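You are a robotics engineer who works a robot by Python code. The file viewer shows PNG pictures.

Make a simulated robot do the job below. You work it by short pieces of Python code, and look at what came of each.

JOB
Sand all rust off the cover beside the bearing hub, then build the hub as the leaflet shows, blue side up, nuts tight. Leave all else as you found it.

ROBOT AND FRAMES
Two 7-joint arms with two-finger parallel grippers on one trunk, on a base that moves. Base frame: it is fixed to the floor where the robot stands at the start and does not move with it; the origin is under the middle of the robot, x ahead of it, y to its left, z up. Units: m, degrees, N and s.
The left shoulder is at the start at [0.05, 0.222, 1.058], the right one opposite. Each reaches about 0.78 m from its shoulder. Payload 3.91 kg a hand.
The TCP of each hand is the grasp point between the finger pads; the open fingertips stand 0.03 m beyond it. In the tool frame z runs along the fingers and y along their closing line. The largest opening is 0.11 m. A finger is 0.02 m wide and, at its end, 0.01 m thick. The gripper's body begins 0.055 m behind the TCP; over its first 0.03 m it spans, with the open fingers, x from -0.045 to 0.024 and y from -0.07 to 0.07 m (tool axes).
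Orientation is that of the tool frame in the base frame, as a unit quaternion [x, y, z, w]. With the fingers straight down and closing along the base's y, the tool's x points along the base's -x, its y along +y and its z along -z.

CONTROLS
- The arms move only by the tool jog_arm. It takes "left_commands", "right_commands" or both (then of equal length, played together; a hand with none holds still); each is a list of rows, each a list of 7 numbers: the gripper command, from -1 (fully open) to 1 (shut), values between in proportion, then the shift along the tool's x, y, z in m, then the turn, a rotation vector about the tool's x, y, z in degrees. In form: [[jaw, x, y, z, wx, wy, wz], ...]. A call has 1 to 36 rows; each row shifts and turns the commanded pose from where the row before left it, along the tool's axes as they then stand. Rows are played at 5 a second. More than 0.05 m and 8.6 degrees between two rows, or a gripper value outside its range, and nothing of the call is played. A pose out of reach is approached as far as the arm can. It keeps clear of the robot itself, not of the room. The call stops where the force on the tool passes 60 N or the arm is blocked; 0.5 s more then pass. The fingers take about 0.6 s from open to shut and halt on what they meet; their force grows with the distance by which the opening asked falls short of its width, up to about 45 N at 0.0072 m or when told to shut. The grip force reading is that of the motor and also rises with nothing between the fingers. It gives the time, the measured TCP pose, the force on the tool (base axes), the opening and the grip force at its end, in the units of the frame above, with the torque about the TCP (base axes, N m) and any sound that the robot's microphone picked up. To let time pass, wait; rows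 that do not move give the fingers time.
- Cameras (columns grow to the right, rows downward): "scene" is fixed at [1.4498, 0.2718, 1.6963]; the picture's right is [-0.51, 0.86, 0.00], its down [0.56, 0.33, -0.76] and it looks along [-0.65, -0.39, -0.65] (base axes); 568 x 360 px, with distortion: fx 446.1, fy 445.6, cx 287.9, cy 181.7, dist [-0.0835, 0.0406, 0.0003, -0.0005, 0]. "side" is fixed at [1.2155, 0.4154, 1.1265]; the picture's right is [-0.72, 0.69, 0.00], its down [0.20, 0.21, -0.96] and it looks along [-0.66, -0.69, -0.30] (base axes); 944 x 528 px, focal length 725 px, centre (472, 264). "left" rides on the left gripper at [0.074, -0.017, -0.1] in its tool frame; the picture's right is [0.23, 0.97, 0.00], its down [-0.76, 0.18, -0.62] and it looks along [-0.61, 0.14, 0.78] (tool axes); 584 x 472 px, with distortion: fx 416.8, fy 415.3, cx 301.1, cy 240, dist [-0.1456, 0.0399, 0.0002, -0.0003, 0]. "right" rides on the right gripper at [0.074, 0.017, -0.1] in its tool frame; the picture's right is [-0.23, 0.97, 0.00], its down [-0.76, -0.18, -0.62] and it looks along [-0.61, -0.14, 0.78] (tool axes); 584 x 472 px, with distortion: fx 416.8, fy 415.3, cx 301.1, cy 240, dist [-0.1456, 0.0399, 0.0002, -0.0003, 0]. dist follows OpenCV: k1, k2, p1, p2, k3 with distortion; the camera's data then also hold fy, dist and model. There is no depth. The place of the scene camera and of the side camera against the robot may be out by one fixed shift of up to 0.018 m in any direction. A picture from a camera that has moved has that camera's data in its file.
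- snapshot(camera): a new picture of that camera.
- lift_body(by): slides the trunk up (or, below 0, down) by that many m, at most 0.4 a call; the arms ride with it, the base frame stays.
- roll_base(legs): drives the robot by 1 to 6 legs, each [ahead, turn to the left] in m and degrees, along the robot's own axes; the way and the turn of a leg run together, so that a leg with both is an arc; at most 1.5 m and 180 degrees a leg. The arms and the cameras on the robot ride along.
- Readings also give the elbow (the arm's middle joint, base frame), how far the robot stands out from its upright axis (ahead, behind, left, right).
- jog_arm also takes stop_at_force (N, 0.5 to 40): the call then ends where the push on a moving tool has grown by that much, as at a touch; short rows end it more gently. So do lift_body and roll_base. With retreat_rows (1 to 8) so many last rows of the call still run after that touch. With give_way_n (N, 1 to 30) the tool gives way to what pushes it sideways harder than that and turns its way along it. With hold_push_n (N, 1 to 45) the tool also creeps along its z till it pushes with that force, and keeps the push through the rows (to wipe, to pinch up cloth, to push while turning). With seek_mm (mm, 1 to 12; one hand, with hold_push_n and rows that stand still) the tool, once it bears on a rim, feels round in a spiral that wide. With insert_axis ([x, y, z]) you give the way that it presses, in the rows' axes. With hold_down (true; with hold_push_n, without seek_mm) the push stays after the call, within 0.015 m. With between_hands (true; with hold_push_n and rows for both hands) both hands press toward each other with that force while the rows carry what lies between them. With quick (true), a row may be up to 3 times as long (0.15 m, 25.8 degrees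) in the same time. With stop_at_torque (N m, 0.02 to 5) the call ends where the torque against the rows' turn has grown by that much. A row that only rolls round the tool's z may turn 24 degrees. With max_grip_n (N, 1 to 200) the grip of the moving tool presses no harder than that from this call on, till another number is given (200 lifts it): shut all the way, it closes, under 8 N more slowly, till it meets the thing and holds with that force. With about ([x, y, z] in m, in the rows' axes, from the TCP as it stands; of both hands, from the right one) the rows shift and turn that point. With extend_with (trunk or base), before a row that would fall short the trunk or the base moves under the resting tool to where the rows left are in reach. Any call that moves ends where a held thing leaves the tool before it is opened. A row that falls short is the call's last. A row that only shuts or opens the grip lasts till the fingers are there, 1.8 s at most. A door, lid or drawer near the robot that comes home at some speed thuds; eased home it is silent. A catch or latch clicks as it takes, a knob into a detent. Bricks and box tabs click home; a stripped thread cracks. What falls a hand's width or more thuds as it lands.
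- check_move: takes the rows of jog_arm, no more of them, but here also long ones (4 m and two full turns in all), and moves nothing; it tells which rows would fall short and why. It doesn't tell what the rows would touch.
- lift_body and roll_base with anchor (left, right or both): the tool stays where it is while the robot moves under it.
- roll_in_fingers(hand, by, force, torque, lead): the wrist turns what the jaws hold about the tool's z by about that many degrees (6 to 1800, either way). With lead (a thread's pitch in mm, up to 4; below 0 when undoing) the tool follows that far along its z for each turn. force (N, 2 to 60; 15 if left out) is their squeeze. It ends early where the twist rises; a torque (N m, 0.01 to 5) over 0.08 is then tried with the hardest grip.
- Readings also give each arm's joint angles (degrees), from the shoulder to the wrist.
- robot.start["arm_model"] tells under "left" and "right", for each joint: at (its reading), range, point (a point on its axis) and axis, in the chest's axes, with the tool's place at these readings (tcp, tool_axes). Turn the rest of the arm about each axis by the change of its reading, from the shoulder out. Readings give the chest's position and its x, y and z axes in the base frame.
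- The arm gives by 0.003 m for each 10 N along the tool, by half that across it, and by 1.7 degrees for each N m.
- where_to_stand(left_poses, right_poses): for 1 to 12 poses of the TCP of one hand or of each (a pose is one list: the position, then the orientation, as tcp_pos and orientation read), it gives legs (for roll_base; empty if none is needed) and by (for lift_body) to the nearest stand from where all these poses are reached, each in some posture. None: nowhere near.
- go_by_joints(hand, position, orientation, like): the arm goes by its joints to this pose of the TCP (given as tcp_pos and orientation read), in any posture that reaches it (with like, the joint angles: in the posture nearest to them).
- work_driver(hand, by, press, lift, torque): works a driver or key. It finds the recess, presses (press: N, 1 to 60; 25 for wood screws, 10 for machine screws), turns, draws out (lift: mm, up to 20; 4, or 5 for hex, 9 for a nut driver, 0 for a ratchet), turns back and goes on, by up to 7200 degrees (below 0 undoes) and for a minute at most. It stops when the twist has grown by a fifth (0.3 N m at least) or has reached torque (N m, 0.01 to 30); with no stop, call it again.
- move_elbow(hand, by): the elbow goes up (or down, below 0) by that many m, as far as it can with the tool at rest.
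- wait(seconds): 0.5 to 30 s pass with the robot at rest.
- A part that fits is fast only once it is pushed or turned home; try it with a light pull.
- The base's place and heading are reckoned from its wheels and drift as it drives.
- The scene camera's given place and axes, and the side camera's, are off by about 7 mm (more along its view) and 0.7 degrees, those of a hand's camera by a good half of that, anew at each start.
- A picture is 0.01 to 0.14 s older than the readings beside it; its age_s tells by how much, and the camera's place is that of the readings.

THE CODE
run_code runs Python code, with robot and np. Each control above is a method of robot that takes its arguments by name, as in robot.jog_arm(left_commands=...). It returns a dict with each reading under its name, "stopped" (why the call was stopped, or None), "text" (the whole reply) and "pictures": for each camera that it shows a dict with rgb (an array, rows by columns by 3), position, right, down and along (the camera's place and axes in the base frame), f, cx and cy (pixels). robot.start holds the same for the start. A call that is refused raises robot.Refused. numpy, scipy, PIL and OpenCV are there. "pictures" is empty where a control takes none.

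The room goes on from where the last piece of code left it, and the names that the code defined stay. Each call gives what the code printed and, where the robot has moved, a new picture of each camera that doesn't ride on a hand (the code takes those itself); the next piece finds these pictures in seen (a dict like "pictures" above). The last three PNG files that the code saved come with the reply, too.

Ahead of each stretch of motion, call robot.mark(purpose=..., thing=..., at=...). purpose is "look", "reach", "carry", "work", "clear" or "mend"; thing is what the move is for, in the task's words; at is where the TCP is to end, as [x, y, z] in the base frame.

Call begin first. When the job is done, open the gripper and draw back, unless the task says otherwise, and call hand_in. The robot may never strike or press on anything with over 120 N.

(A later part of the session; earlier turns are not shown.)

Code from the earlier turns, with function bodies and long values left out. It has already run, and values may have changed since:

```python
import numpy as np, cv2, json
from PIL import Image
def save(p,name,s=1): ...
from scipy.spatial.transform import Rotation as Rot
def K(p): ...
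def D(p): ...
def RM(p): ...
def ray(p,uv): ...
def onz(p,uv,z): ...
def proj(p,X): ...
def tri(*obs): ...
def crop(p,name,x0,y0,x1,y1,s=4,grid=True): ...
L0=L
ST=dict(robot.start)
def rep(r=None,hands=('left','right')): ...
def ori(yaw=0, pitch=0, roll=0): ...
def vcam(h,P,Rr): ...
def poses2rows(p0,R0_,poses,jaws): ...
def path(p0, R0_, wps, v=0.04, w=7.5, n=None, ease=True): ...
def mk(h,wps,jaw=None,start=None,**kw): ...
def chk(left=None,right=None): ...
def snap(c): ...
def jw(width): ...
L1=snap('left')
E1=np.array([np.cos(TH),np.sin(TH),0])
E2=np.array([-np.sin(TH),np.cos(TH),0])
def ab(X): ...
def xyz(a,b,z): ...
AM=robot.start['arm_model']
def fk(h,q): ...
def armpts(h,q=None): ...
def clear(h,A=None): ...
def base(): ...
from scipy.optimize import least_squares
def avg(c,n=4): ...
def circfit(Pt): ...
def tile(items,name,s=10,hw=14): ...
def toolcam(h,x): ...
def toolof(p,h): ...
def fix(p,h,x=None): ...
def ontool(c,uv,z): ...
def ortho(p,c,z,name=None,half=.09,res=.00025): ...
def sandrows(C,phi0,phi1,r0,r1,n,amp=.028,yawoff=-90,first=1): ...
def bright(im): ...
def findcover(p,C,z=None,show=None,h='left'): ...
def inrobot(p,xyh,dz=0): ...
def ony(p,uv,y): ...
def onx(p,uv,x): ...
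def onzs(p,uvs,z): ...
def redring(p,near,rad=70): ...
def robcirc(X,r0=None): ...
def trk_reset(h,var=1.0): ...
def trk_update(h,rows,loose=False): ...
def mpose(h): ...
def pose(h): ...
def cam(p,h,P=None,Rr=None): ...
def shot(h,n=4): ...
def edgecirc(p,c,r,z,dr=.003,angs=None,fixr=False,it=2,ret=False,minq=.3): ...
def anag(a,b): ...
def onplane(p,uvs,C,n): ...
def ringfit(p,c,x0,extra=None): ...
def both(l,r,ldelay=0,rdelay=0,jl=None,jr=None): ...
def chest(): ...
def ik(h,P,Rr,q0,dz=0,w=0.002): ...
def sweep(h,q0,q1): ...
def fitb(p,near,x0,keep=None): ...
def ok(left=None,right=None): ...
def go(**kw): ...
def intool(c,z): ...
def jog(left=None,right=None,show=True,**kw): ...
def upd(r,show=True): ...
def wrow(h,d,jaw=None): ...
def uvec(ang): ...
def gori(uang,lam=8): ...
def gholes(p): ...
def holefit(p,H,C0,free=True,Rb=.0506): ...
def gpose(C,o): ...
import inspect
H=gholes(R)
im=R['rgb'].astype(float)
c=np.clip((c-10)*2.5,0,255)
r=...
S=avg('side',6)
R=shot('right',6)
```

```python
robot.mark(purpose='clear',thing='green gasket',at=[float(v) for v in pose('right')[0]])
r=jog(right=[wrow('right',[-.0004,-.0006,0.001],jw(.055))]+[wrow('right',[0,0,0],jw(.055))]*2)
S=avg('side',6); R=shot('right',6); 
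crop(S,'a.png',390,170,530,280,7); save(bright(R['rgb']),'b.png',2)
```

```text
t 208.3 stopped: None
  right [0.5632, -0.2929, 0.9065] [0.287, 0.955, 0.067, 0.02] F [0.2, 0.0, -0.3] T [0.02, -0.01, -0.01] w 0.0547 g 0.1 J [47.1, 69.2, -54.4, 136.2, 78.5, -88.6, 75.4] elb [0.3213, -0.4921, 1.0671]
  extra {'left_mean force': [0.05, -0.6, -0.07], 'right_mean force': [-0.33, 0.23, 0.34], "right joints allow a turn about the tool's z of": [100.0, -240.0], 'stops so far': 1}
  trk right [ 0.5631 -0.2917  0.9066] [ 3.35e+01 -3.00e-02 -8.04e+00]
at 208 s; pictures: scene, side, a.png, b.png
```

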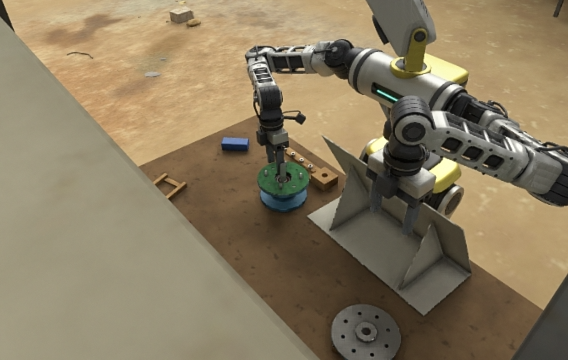

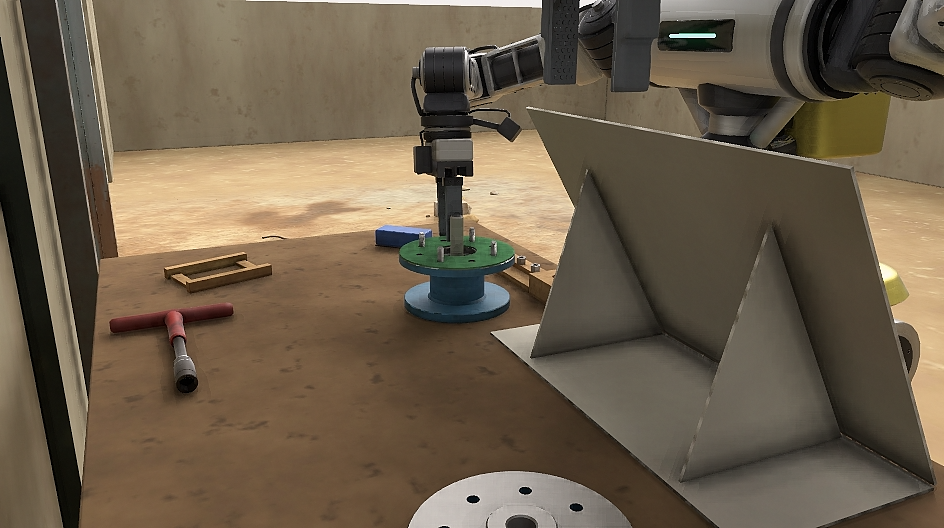

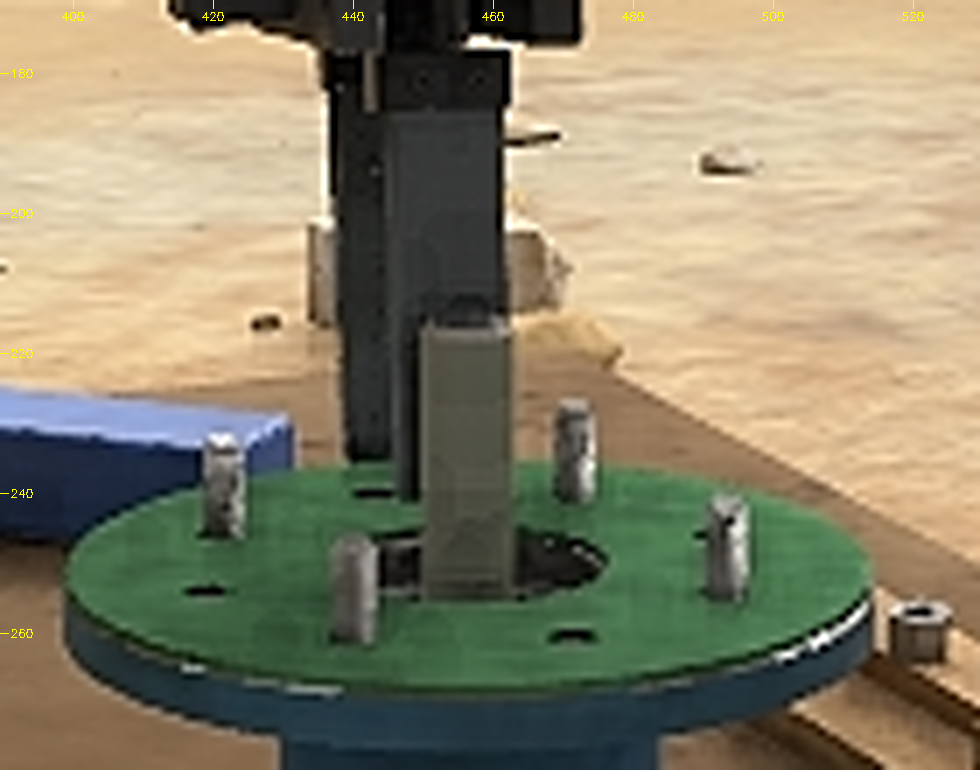

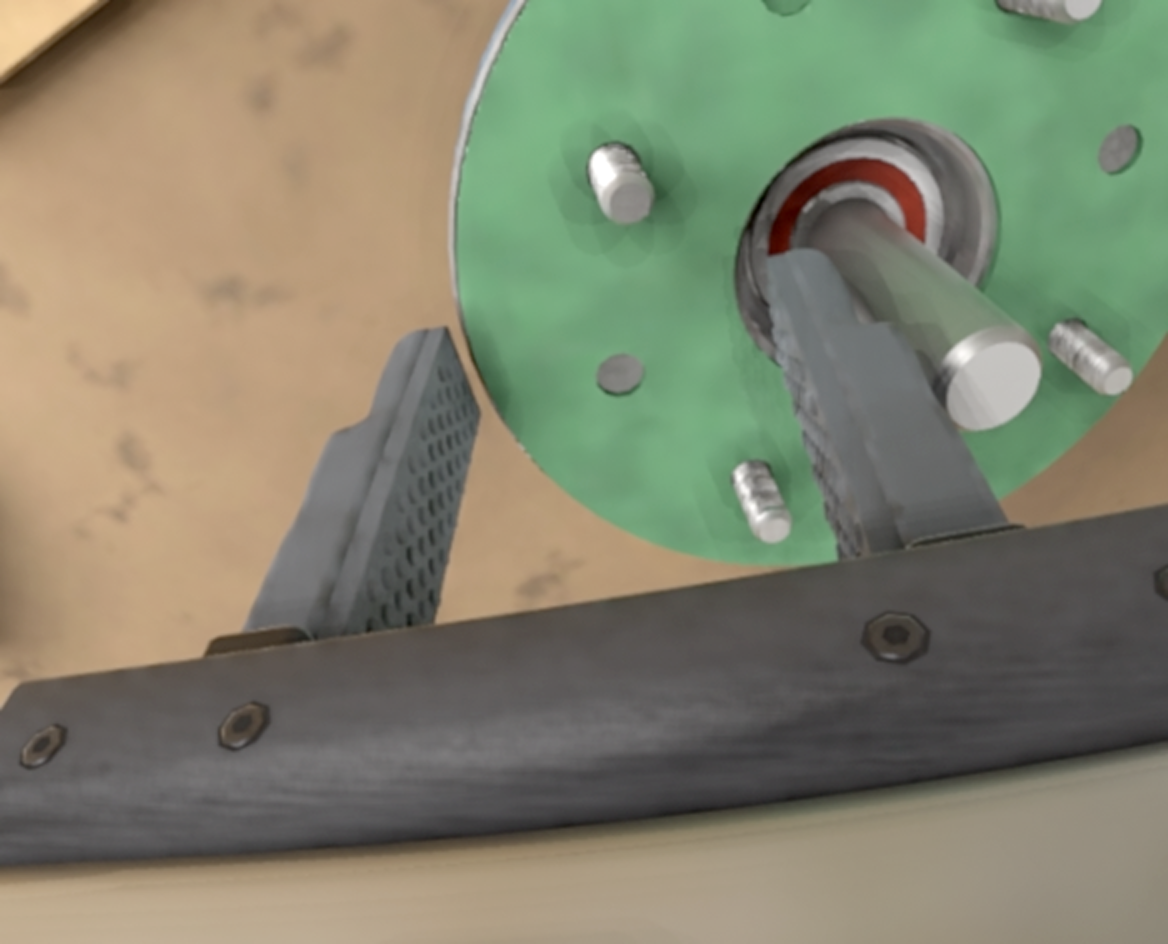

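```python
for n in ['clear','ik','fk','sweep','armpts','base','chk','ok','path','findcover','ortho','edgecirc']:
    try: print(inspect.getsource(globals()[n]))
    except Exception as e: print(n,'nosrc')
print(base()); print(armpts('left')); print(ST['left_joints'] if 'left_joints' in ST else [k for k in ST])
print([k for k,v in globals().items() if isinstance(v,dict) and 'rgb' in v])
```

```text
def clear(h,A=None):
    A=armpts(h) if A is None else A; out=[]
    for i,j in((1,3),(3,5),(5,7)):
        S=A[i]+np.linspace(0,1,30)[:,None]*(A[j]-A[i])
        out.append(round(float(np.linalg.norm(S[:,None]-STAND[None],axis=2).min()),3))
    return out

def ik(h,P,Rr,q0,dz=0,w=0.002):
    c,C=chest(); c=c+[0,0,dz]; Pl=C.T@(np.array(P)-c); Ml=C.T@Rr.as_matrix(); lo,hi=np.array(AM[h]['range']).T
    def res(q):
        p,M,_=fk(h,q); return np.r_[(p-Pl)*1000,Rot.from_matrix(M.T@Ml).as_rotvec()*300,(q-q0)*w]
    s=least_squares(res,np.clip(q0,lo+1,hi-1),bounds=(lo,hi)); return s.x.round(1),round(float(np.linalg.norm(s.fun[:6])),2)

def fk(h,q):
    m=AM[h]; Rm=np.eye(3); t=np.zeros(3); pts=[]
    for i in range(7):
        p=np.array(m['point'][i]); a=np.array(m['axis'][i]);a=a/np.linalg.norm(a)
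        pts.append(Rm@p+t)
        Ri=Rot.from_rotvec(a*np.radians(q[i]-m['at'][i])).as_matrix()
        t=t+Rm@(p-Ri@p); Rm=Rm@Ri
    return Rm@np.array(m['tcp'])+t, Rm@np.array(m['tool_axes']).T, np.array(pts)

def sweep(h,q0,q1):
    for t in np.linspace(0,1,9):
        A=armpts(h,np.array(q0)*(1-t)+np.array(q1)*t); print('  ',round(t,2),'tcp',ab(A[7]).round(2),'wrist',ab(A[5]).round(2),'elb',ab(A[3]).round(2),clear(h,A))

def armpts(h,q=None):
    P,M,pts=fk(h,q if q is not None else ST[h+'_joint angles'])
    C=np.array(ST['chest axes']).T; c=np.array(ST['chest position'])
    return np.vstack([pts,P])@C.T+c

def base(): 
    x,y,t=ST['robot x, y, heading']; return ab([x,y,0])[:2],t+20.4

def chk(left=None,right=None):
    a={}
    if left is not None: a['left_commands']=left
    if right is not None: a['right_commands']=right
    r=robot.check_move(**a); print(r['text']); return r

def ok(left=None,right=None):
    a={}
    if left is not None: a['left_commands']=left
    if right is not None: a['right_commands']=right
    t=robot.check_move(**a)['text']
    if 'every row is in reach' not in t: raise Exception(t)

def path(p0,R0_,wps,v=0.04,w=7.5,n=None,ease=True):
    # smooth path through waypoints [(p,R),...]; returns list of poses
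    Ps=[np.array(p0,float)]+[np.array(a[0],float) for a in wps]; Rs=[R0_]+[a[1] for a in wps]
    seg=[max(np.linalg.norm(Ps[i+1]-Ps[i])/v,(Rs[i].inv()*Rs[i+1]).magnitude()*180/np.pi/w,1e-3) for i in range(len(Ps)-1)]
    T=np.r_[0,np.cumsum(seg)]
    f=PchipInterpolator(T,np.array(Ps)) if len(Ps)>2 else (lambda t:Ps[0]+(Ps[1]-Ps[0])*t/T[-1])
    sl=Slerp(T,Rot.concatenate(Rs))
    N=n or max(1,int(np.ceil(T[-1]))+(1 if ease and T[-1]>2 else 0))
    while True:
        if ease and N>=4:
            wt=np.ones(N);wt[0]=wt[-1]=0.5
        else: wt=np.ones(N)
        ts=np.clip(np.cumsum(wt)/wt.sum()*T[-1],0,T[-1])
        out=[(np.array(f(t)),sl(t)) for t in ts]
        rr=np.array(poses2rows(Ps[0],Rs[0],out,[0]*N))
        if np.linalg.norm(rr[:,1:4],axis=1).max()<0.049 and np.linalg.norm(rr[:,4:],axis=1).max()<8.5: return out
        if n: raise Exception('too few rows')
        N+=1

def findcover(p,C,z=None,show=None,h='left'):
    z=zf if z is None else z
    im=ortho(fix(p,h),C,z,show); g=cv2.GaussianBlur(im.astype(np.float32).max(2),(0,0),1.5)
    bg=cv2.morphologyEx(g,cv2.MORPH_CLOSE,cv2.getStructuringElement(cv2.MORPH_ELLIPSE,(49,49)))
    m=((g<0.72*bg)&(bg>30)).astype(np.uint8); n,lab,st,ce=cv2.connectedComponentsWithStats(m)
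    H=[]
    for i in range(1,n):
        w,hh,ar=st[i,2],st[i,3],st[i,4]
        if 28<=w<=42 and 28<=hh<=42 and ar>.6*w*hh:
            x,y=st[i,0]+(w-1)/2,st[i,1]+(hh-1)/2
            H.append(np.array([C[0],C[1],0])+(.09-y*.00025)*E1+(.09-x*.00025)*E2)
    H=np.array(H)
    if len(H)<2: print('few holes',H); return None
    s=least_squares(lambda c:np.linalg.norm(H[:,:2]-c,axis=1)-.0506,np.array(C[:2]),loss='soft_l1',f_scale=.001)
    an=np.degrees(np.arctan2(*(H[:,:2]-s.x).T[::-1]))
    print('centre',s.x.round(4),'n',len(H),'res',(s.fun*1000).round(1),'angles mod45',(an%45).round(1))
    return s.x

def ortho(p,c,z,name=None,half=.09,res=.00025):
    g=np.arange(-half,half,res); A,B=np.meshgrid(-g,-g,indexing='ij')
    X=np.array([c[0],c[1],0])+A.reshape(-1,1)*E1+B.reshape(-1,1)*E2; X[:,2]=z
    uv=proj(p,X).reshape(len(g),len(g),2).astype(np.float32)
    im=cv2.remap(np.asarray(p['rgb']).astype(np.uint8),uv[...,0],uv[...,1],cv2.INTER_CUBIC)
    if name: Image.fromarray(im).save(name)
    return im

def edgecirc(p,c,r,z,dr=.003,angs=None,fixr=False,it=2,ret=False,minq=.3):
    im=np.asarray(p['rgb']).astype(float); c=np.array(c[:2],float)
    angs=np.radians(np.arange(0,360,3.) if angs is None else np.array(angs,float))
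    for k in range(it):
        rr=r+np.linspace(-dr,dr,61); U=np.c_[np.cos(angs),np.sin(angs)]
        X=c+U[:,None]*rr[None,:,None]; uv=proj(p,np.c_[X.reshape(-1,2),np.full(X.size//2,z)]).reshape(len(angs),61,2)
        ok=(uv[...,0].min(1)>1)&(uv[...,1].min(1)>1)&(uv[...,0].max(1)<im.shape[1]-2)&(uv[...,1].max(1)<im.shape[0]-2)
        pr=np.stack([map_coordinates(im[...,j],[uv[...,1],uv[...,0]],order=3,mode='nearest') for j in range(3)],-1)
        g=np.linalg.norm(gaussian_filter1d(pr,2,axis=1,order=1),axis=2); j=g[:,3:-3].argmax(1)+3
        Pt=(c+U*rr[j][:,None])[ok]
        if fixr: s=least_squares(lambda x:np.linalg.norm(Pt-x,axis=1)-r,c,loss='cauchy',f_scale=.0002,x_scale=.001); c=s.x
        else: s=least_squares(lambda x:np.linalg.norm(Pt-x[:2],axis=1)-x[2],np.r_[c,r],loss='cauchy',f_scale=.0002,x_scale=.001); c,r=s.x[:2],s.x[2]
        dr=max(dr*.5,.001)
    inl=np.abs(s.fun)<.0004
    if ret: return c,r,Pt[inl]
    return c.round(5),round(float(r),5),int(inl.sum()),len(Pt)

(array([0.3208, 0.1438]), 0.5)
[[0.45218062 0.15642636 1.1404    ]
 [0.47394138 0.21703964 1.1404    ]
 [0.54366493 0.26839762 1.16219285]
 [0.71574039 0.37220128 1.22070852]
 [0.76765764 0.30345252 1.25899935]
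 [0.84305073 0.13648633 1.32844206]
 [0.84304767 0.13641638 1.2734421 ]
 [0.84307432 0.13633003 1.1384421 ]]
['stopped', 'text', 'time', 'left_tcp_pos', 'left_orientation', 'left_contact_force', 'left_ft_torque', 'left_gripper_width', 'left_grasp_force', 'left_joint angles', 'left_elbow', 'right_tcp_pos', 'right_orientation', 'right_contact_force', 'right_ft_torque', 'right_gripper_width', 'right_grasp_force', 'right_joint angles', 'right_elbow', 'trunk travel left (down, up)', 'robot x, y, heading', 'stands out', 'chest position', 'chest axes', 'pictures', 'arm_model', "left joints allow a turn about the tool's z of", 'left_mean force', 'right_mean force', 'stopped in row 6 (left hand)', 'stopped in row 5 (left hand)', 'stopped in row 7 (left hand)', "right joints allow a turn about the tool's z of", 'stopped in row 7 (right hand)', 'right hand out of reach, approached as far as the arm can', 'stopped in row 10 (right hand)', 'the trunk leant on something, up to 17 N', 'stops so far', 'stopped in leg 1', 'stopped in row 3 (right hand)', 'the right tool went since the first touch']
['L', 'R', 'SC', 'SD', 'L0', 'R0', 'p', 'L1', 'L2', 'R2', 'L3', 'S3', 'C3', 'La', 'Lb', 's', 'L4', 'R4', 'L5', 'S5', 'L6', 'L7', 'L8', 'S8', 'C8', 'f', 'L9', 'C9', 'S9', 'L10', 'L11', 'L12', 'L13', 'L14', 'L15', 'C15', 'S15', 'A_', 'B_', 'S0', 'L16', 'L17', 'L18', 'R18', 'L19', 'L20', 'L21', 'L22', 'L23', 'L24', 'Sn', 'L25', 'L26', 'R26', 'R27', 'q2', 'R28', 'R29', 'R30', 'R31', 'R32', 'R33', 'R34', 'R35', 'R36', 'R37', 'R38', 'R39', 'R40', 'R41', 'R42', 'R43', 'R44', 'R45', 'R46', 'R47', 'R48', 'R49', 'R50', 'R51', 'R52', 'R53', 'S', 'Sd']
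at 208 s; pictures: none, as the robot has not moved
```

```python
Lc=shot('left',6); save(bright(Lc['rgb']),'a.png',2)
ims=[cv2.resize(np.asarray(globals()[k]['rgb']).astype(np.uint8),(292,236)) for k in ['L0','L1','L2','R2','L3','L4','R4','L5','L6','L7','L8','L9','L10','L11','L12','L13']]
Image.fromarray(np.vstack([np.hstack(ims[i:i+4]) for i in range(0,16,4)])).save('b.png')
print(ST['trunk travel left (down, up)'],ST['chest position'],ST['stands out'],AM['left']['range'],AM['right']['range'])
```

```text
[-0.383, 0.1] [0.3518, 0.0248, 1.1404] [0.473, 0.293, 0.514, 0.561] [[-66.0, 170.0], [-23.0, 147.0], [-147.0, 147.0], [2.0, 144.0], [-164.0, 164.0], [-115.0, 115.0], [-172.0, 172.0]] [[-66.0, 170.0], [-23.0, 147.0], [-147.0, 147.0], [2.0, 144.0], [-164.0, 164.0], [-115.0, 115.0], [-172.0, 172.0]]
at 208 s; pictures: a.png, b.png
```

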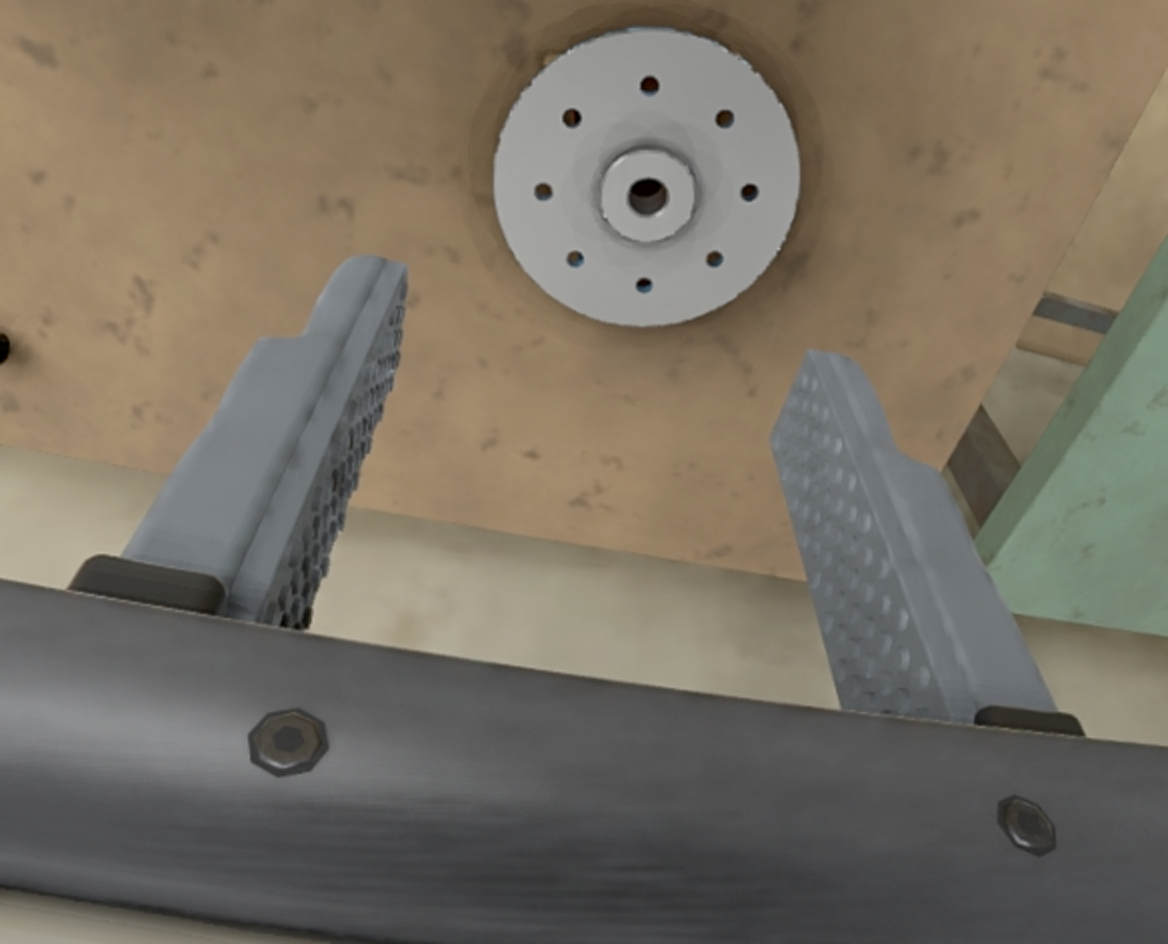

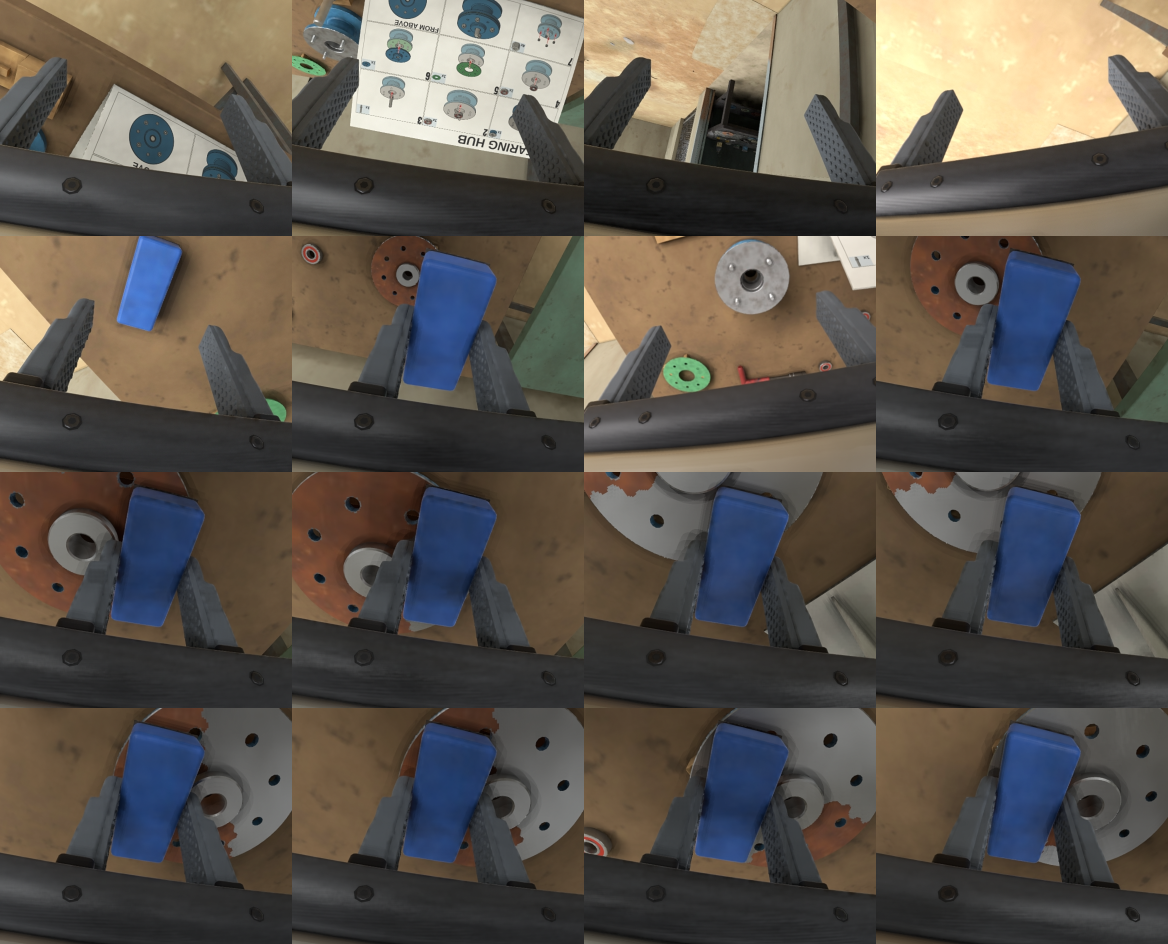

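```python
im=np.asarray(L1['rgb']).astype(np.uint8)[::-1,::-1]
Image.fromarray(cv2.resize(im[190:472,0:470],None,fx=2.6,fy=2.6,interpolation=cv2.INTER_CUBIC)).save('a.png')
im=np.asarray(L0['rgb']).astype(np.uint8)[::-1,::-1]
Image.fromarray(cv2.resize(im[40:320,60:440],None,fx=3,fy=3,interpolation=cv2.INTER_CUBIC)).save('b.png')
q=np.array(ST['left_joint angles'],float); print(q, clear('left'))
def ikel(h,P,Rr,q0,dz=0,da=0,db=0):
    # all postures along the elbow circle
    out=[]
    off=da*E1+db*E2
    c,C=chest(); c=c+[0,0,dz]+off; Pl=C.T@(np.array(P)-c); Ml=C.T@Rr.as_matrix(); lo,hi=np.array(AM[h]['range']).T
    for ez in np.arange(-.2,.25,.03):
        def res(q):
            p,M,pts=fk(h,q); return np.r_[(p-Pl)*1000,Rot.from_matrix(M.T@Ml).as_rotvec()*300,(pts[3][2]-ez)*30,(q-q0)*.002]
        s=least_squares(res,np.clip(q0,lo+1,hi-1),bounds=(lo,hi))
        if np.linalg.norm(s.fun[:6])<1:
            A=armpts(h,s.x)+[0,0,dz]+off
            if abs(s.fun[6])<.5: out.append((s.x.round(0),ab(A[3]).round(3),clear(h,A)))
    return out
for dz,da in((0,0),(.09,-.02),(.09,-.076)):
    print(dz,da)
    for o in ikel('left',[.917,.144,.859],ori(-20.4),q,dz,da): print('  ',*o)
```

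```text
[ 114.3   53.6  -86.8   95.9  -72.4  110.7 -134.4] [0.186, 0.197, 0.154]
0 0
   [  38.   28.  -17.   85. -144.  115. -167.] [0.546 0.504 0.942] [0.009, 0.01, 0.199]
   [  42.   36.  -30.   85. -131.  108. -159.] [0.545 0.54  0.971] [0.045, 0.035, 0.199]
   [  48.   43.  -43.   85. -121.  102. -154.] [0.546 0.563 1.001] [0.07, 0.048, 0.199]
   [  56.   47.  -56.   85. -113.   95. -151.] [0.549 0.579 1.031] [0.088, 0.055, 0.199]
   [  65.   50.  -70.   85. -106.   89. -149.] [0.554 0.588 1.06 ] [0.101, 0.058, 0.199]
   [  75.   52.  -85.   85.  -99.   82. -147.] [0.559 0.593 1.09 ] [0.11, 0.064, 0.199]
   [  85.   52. -100.   85.  -92.   76. -147.] [0.566 0.592 1.12 ] [0.117, 0.074, 0.199]
   [  95.   50. -115.   85.  -85.   69. -147.] [0.573 0.586 1.15 ] [0.127, 0.085, 0.199]
   [ 104.   46. -130.   85.  -76.   62. -148.] [0.581 0.574 1.18 ] [0.138, 0.098, 0.199]
   [ 111.   40. -143.   85.  -66.   54. -151.] [0.592 0.554 1.21 ] [0.152, 0.112, 0.199]
0.09 -0.02
   [  38.   28.  -27.   70. -142.   97. -168.] [0.525 0.503 1.031] [0.061, 0.004, 0.199]
   [  44.   35.  -44.   70. -129.   90. -161.] [0.531 0.532 1.061] [0.079, 0.017, 0.199]
   [  52.   40.  -60.   70. -118.   84. -157.] [0.54  0.55  1.091] [0.095, 0.035, 0.199]
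   [  60.   43.  -76.   70. -108.   77. -154.] [0.55  0.559 1.12 ] [0.108, 0.055, 0.199]
   [  70.   44.  -92.   70.  -99.   70. -152.] [0.561 0.562 1.15 ] [0.123, 0.073, 0.199]
   [  79.   42. -109.   70.  -89.   63. -152.] [0.574 0.558 1.18 ] [0.141, 0.092, 0.199]
   [  88.   39. -126.   70.  -77.   55. -153.] [0.588 0.546 1.21 ] [0.161, 0.109, 0.199]
   [  96.   33. -143.   70.  -62.   47. -157.] [0.604 0.523 1.24 ] [0.182, 0.128, 0.199]
0.09 -0.076
   [  57.   27.  -52.   46. -126.   84. -169.] [0.526 0.491 1.091] [0.089, 0.019, 0.199]
   [  65.   30.  -74.   46. -108.   77. -166.] [0.534 0.505 1.121] [0.098, 0.04, 0.199]
   [  73.   31.  -96.   46.  -91.   69. -164.] [0.544 0.507 1.15 ] [0.113, 0.061, 0.199]
   [  81.   29. -118.   46.  -72.   62. -166.] [0.556 0.499 1.18 ] [0.132, 0.082, 0.199]
   [  89.   23. -144.   46.  -47.   53. -172.] [0.57  0.475 1.21 ] [0.155, 0.102, 0.199]
at 208 s; pictures: a.png, b.png
```

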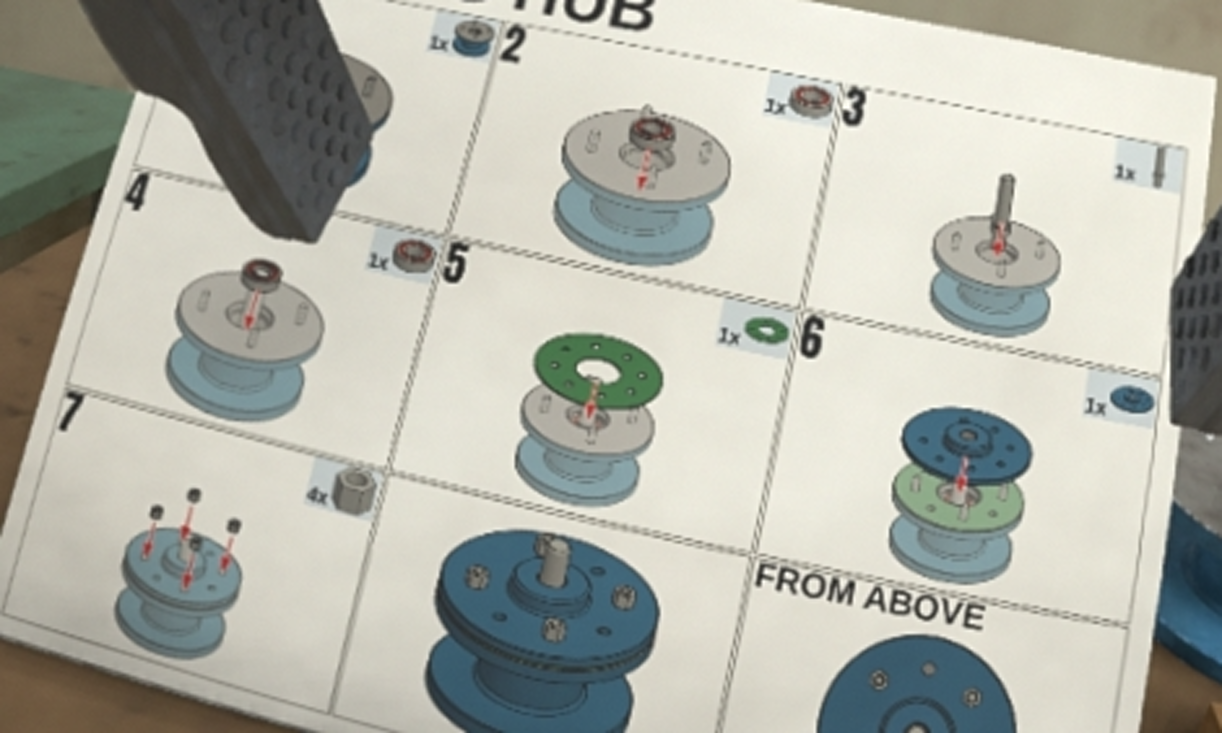

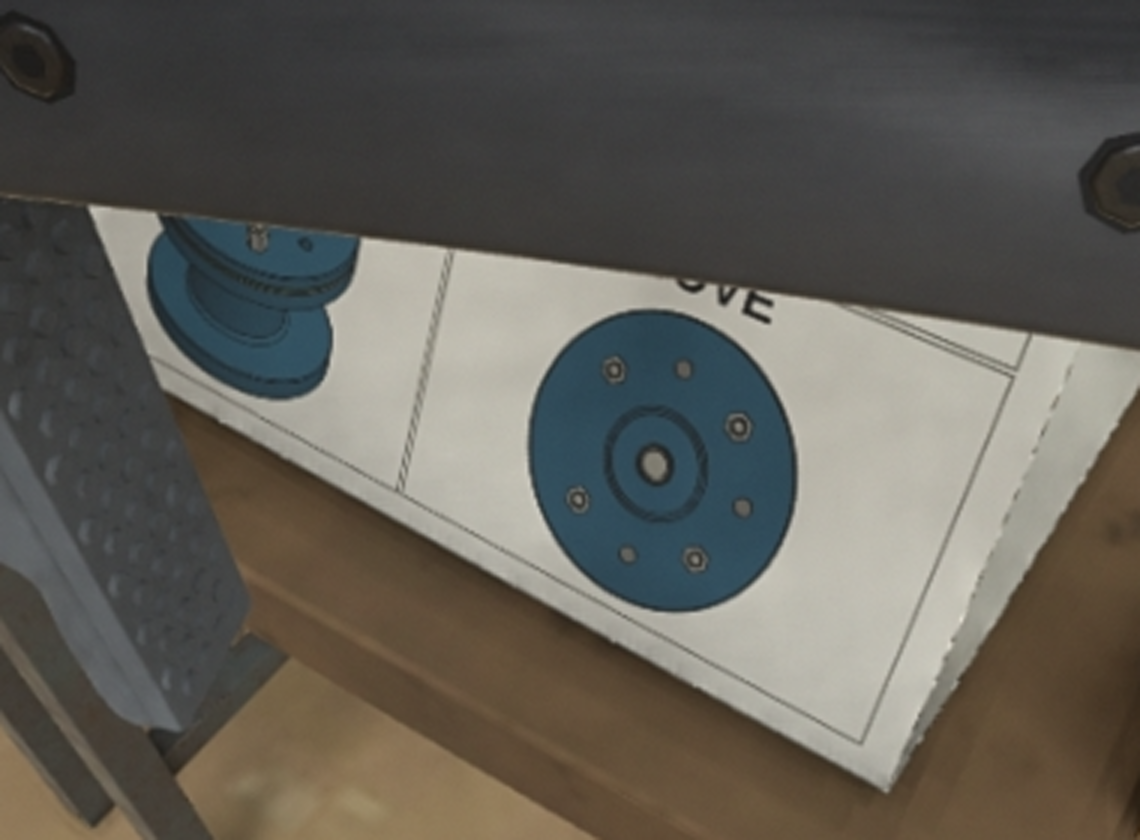

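```python
im=np.asarray(L0['rgb']).astype(np.uint8)[::-1,::-1][135:250,228:335].astype(float)
im=np.clip(im*2,0,255).astype(np.uint8)
Image.fromarray(cv2.resize(im,None,fx=8,fy=8,interpolation=cv2.INTER_CUBIC)).save('a.png')
im=np.asarray(L1['rgb']).astype(np.uint8)[::-1,::-1]
a=cv2.resize(np.clip(im[385:472,155:265]*1.6,0,255).astype(np.uint8),None,fx=6,fy=6,interpolation=cv2.INTER_CUBIC)
b=cv2.resize(np.clip(im[335:422,320:430]*1.3,0,255).astype(np.uint8),None,fx=6,fy=6,interpolation=cv2.INTER_CUBIC)
c=cv2.resize(np.clip(im[305:392,175:285]*1.2,0,255).astype(np.uint8),None,fx=6,fy=6,interpolation=cv2.INTER_CUBIC)
d=cv2.resize(np.clip(im[370:457,15:125]*1.2,0,255).astype(np.uint8),None,fx=6,fy=6,interpolation=cv2.INTER_CUBIC)
Image.fromarray(np.vstack([np.hstack([a,b]),np.hstack([c,d])])).save('b.png')
crop(bright(Lc['rgb']),'c.png',235,5,415,175,5)
```

```text
at 208 s; pictures: a.png, b.png, c.png
```

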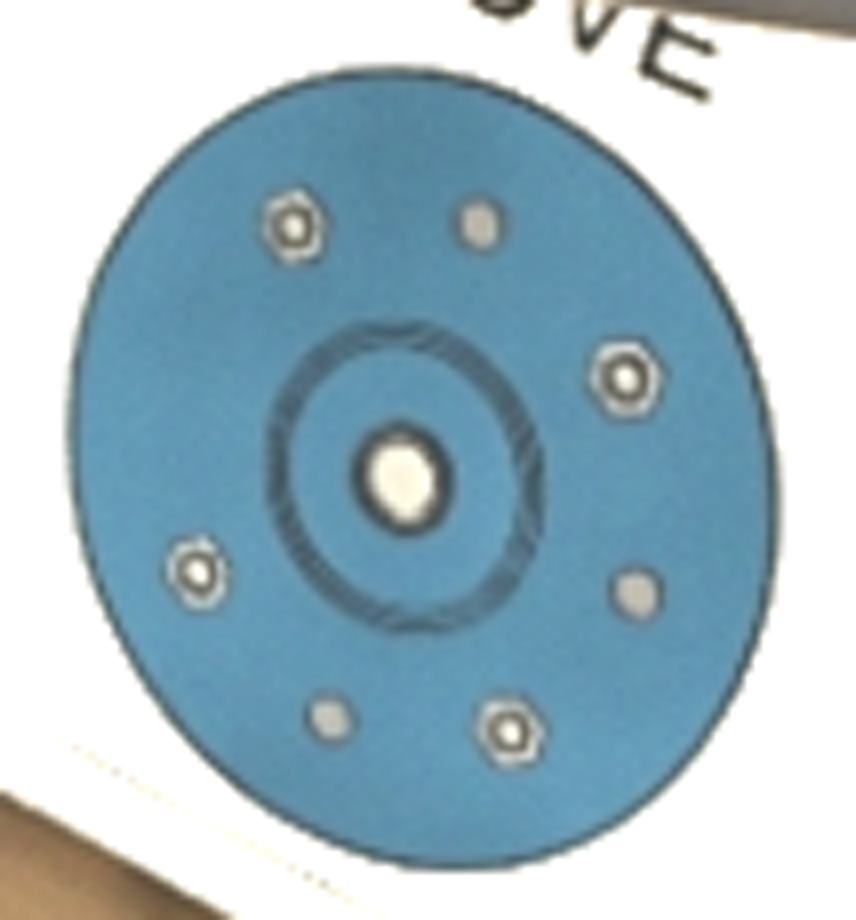

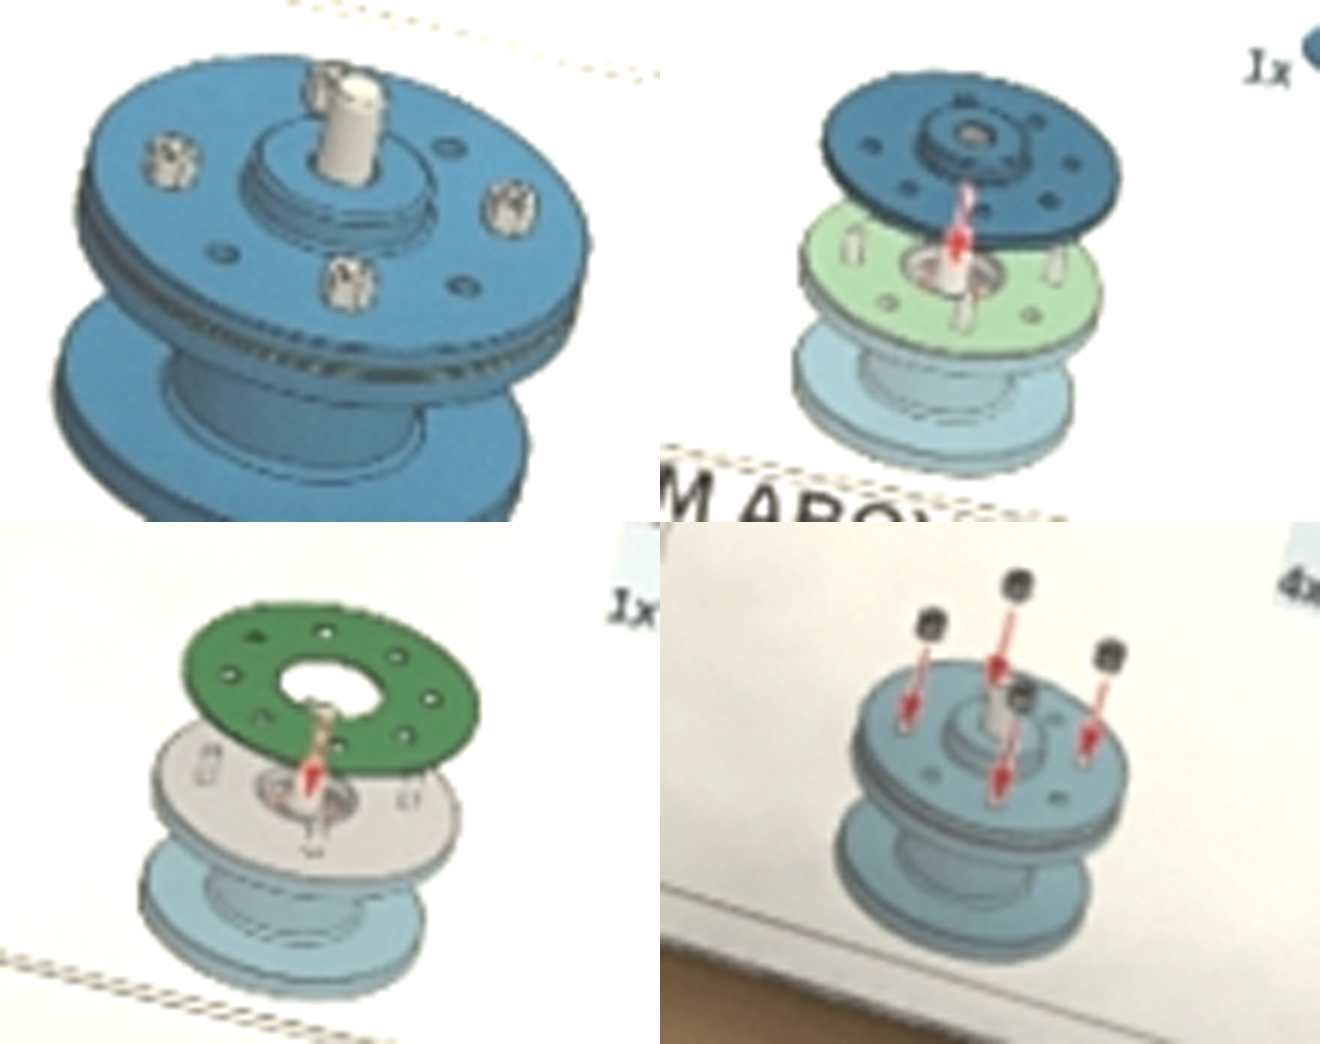

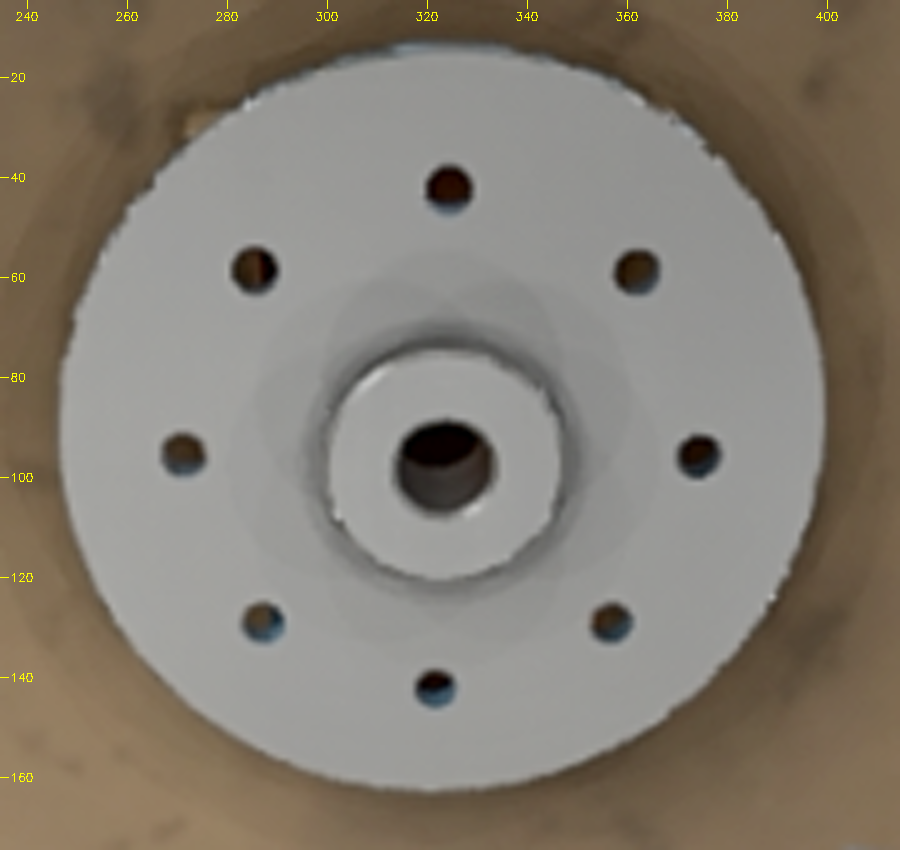

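```python
def ortab(z,x):
    # orientation from tool z and approximate tool x, in table coords (a,b,up)
    M=np.c_[E1 if len(E1)==3 else np.r_[E1,0],E2 if len(E2)==3 else np.r_[E2,0],[0,0,1]]
    z=M@np.array(z,float); z/=np.linalg.norm(z); x=M@np.array(x,float); x-=z*(x@z); x/=np.linalg.norm(x)
    return Rot.from_matrix(np.c_[x,np.cross(z,x),z])
ql=np.array(ST['left_joint angles'],float); qr=np.array(ST['right_joint angles'],float)
for a,b,z in((.74,.12,1.12),(.76,.08,1.05)):
    print('==',a,b,z)
    OL=ortab([0,-1,0],[-1,0,0]); ORr=ortab([0,1,0],[-1,0,0])
    for o in ikel('left',xyz(a,b+.035,z),OL,np.array([85,52,-100,85,-92,76,-147.])): print('  L',*o)
    for o in ikel('right',xyz(a,b-.035,z),ORr,qr): print('  R',*o)
x=findcover(avg('left',4),[.917,.144],.829,'a.png')
```

```text
== 0.74 0.12 1.12
  L [  40.   23.  -25.  109.  -73.   61. -131.] [0.559 0.481 0.94 ] [0.006, 0.014, 0.143]
  L [  46.   32.  -35.  109.  -64.   51. -135.] [0.563 0.518 0.97 ] [0.019, 0.012, 0.143]
  L [  52.   38.  -44.  109.  -54.   44. -141.] [0.567 0.542 1.   ] [0.045, 0.013, 0.143]
  L [  59.   42.  -54.  109.  -44.   39. -148.] [0.569 0.56  1.03 ] [0.065, 0.011, 0.143]
  L [  66.   46.  -64.  109.  -32.   35. -157.] [0.572 0.572 1.06 ] [0.08, 0.024, 0.143]
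  L [  75.   48.  -75.  109.  -19.   32. -168.] [0.574 0.579 1.09 ] [0.093, 0.044, 0.143]
  R [ 36.  30. -17. 110. 114. -65.  46.] [ 0.544 -0.217  0.94 ] [0.252, 0.22, 0.143]
  R [ 40.  39. -26. 110. 123. -57.  41.] [ 0.543 -0.253  0.97 ] [0.268, 0.226, 0.143]
  R [ 46.  46. -36. 110. 132. -50.  35.] [ 0.542 -0.278  1.   ] [0.276, 0.227, 0.143]
  R [ 53.  51. -46. 110. 142. -46.  28.] [ 0.543 -0.296  1.03 ] [0.281, 0.227, 0.143]
  R [ 61.  55. -58. 110. 152. -42.  19.] [ 0.543 -0.308  1.06 ] [0.284, 0.227, 0.143]
  R [ 71.  58. -71. 110. 164. -39.  10.] [ 0.544 -0.315  1.09 ] [0.286, 0.227, 0.143]
== 0.76 0.08 1.05
  L [  41.   24.  -39.  100.  -66.   51. -147.] [0.559 0.481 0.94 ] [0.006, 0.013, 0.15]
  L [  47.   30.  -50.  100.  -55.   43. -153.] [0.57  0.508 0.97 ] [0.009, 0.014, 0.15]
  L [  54.   35.  -60.  100.  -43.   37. -160.] [0.58  0.525 1.   ] [0.026, 0.019, 0.15]
  L [  62.   37.  -70.  100.  -30.   33. -170.] [0.589 0.537 1.03 ] [0.038, 0.019, 0.15]
  R [ 30.  37. -20. 101. 125. -67.  27.] [ 0.513 -0.247  0.94 ] [0.269, 0.26, 0.153]
  R [ 35.  45. -30. 101. 135. -60.  21.] [ 0.515 -0.276  0.97 ] [0.278, 0.263, 0.153]
  R [ 41.  51. -41. 101. 145. -55.  14.] [ 0.519 -0.295  1.   ] [0.282, 0.264, 0.153]
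  R [ 49.  55. -54. 101. 155. -52.   7.] [ 0.523 -0.309  1.03 ] [0.285, 0.264, 0.153]
  R [ 59.  58. -66. 101. 164. -50.  -0.] [ 0.528 -0.317  1.058] [0.286, 0.264, 0.153]
centre [0.916  0.1443] n 8 res [-0.1 -0.2 -0.3 -0.4 -0.4 -0.3 -0.2 -0.1] angles mod45 [37.9 38.1 38.3 38.3 38.3 38.3 38.3 38. ]
at 208 s; pictures: a.png
```

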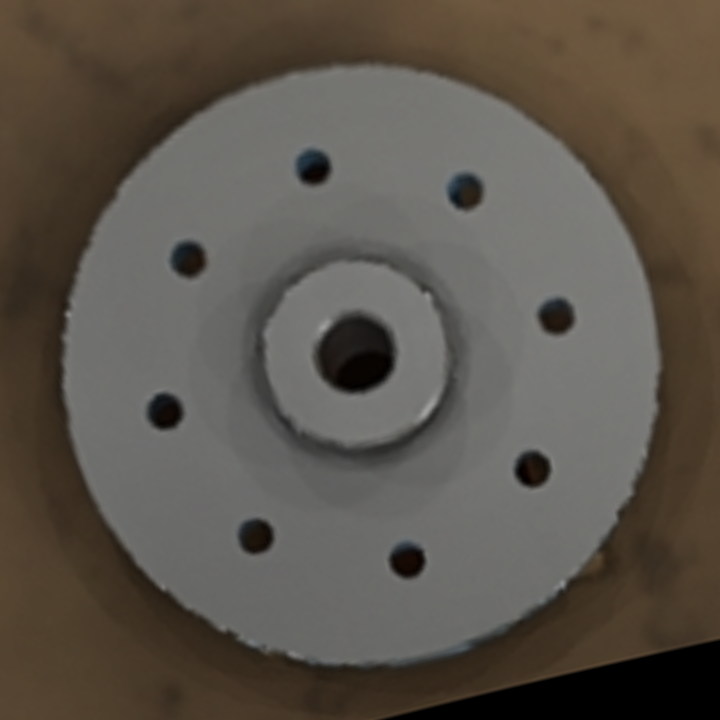

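```python
def simpath(h,q0,poses,dz=0,da=0,db=0,show=True,every=3):
    q=np.array(q0,float); off=da*E1+db*E2; lo,hi=np.array(AM[h]['range']).T; mc=np.ones(3); mm=1e9; worst=0
    for i,(P,Rr) in enumerate(poses):
        q,e=ik(h,np.array(P)-off,Rr,q,dz,w=0.02); A=armpts(h,q)+off+[0,0,dz]; c=clear(h,A); mc=np.minimum(mc,c); mm=min(mm,np.minimum(q-lo,hi-q).min()); worst=max(worst,e)
        if show and (i%every==every-1 or i==len(poses)-1): print('   ',i,q.round(0),e,'elb',ab(A[3]).round(2),c)
    return q,mc,mm,worst
CV=np.array([.9163,.1442,.829])
pk=(CV+[0,0,.0305],ori(-20.4))
ps=path(*pose('left'),[pk],v=.04); qpk,*o=simpath('left',ql,ps); print(o)
for a,b,z,yawh,roll in((.72,.12,1.24,0,0),(.70,.12,1.26,0,0),(.70,.12,1.24,15,0),(.70,.10,1.24,0,45),(.70,.10,1.24,0,-45)):
    zz=np.array([np.sin(np.radians(yawh)),-np.cos(np.radians(yawh)),0])
    OL=ortab(zz,[-1,0,0])*Rot.from_euler('z',roll,degrees=True)
    print('==',a,b,z,yawh,roll)
    C=xyz(a,b,z)
    ps=path(*pk,[(pk[0]+[0,0,.15],pk[1]),(C-OL.apply([0,0,.03]),OL)]); q,*o=simpath('left',qpk,ps,every=4); print(o)
```

```text
2 [ 105.   56.  -91.   99.  -80.  100. -138.] 0.0 elb [0.54 0.61 1.19] [0.17, 0.156, 0.153]
    5 [  94.   56.  -97.   95.  -88.   87. -142.] 0.0 elb [0.55 0.61 1.15] [0.147, 0.104, 0.178]
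    8 [  85.   52. -100.   85.  -92.   76. -146.] 0.0 elb [0.56 0.59 1.12] [0.117, 0.073, 0.199]
[array([0.117, 0.073, 0.147]), np.float64(6.299999999999997), 0]
== 0.72 0.12 1.24 0 0
    3 [ 100.   53.  -94.   87.  -84.   94. -146.] 0.0 elb [0.56 0.6  1.17] [0.15, 0.134, 0.198]
    7 [ 103.   56.  -83.   81.  -61.   96. -150.] 0.0 elb [0.54 0.61 1.18] [0.166, 0.17, 0.194]
    11 [  99.   57.  -73.   89.  -40.   79. -141.] 0.0 elb [0.54 0.61 1.18] [0.164, 0.168, 0.207]
    15 [  89.   49.  -67.  109.  -30.   38. -138.] 0.0 elb [0.58 0.58 1.14] [0.121, 0.115, 0.212]
    16 [  87.   46.  -67.  111.  -30.   32. -139.] 0.0 elb [0.59 0.57 1.14] [0.108, 0.103, 0.21]
[array([0.108, 0.081, 0.194]), np.float64(18.900000000000006), 0]
== 0.7 0.12 1.26 0 0
    3 [ 100.   53.  -94.   87.  -84.   94. -146.] 0.0 elb [0.56 0.6  1.17] [0.15, 0.134, 0.198]
    7 [ 103.   56.  -83.   81.  -61.   96. -149.] 0.0 elb [0.54 0.61 1.18] [0.167, 0.172, 0.194]
    11 [ 101.   58.  -73.   90.  -39.   79. -139.] 0.0 elb [0.54 0.61 1.18] [0.169, 0.173, 0.207]
    15 [  92.   50.  -67.  112.  -30.   37. -134.] 0.0 elb [0.57 0.59 1.16] [0.133, 0.129, 0.218]
    16 [  91.   48.  -67.  114.  -30.   31. -134.] 0.0 elb [0.58 0.58 1.15] [0.122, 0.12, 0.219]
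[array([0.122, 0.081, 0.194]), np.float64(18.5), 0]
== 0.7 0.12 1.24 15 0
    3 [ 100.   53.  -94.   87.  -84.   94. -146.] 0.0 elb [0.56 0.6  1.17] [0.15, 0.134, 0.198]
    7 [ 103.   59.  -83.   86.  -63.   92. -145.] 0.0 elb [0.53 0.62 1.18] [0.174, 0.174, 0.192]
    11 [ 101.   64.  -74.  100.  -45.   68. -132.] 0.0 elb [0.51 0.63 1.17] [0.184, 0.178, 0.199]
    15 [ 103.   57.  -80.  125.  -53.   17. -110.] 0.01 elb [0.54 0.61 1.18] [0.17, 0.152, 0.195]
    16 [ 110.   54.  -90.  128.  -55.    6. -105.] 0.01 elb [0.54 0.6  1.21] [0.177, 0.161, 0.182]
[array([0.124, 0.081, 0.182]), np.float64(16.299999999999997), 0.01]
== 0.7 0.1 1.24 0 45
    3 [ 100.   53.  -94.   87.  -84.   94. -146.] 0.0 elb [0.56 0.6  1.17] [0.15, 0.134, 0.198]
    7 [ 103.   60.  -82.   88.  -66.   90. -158.] 0.0 elb [0.53 0.62 1.18] [0.176, 0.174, 0.194]
    11 [ 100.   62.  -72.   97.  -48.   74. -162.] 0.0 elb [0.52 0.62 1.17] [0.178, 0.177, 0.203]
    15 [  90.   53.  -64.  111.  -40.   42. -168.] 0.0 elb [0.56 0.6  1.15] [0.136, 0.129, 0.207]
    17 [  83.   43.  -62.  115.  -43.   30. -172.] 0.0 elb [0.6  0.56 1.12] [0.09, 0.087, 0.2]
[array([0.09 , 0.081, 0.194]), np.float64(0.0), 0]
== 0.7 0.1 1.24 0 -45
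    3 [ 100.   53.  -94.   87.  -84.   94. -146.] 0.0 elb [0.56 0.6  1.17] [0.15, 0.134, 0.198]
    7 [ 104.   51.  -85.   74.  -60.  103. -140.] 0.0 elb [0.56 0.59 1.19] [0.157, 0.165, 0.194]
    11 [ 103.   52.  -78.   80.  -36.   90. -118.] 0.0 elb [0.56 0.59 1.19] [0.159, 0.168, 0.204]
    15 [  97.   52.  -74.  106.  -24.   47. -101.] 0.0 elb [0.56 0.59 1.17] [0.145, 0.142, 0.207]
    17 [ 94.  46. -75. 115. -24.  25. -98.] 0.0 elb [0.58 0.57 1.16] [0.125, 0.121, 0.201]
[array([0.124, 0.081, 0.194]), np.float64(11.900000000000006), 0]
at 208 s; pictures: none, as the robot has not moved
```

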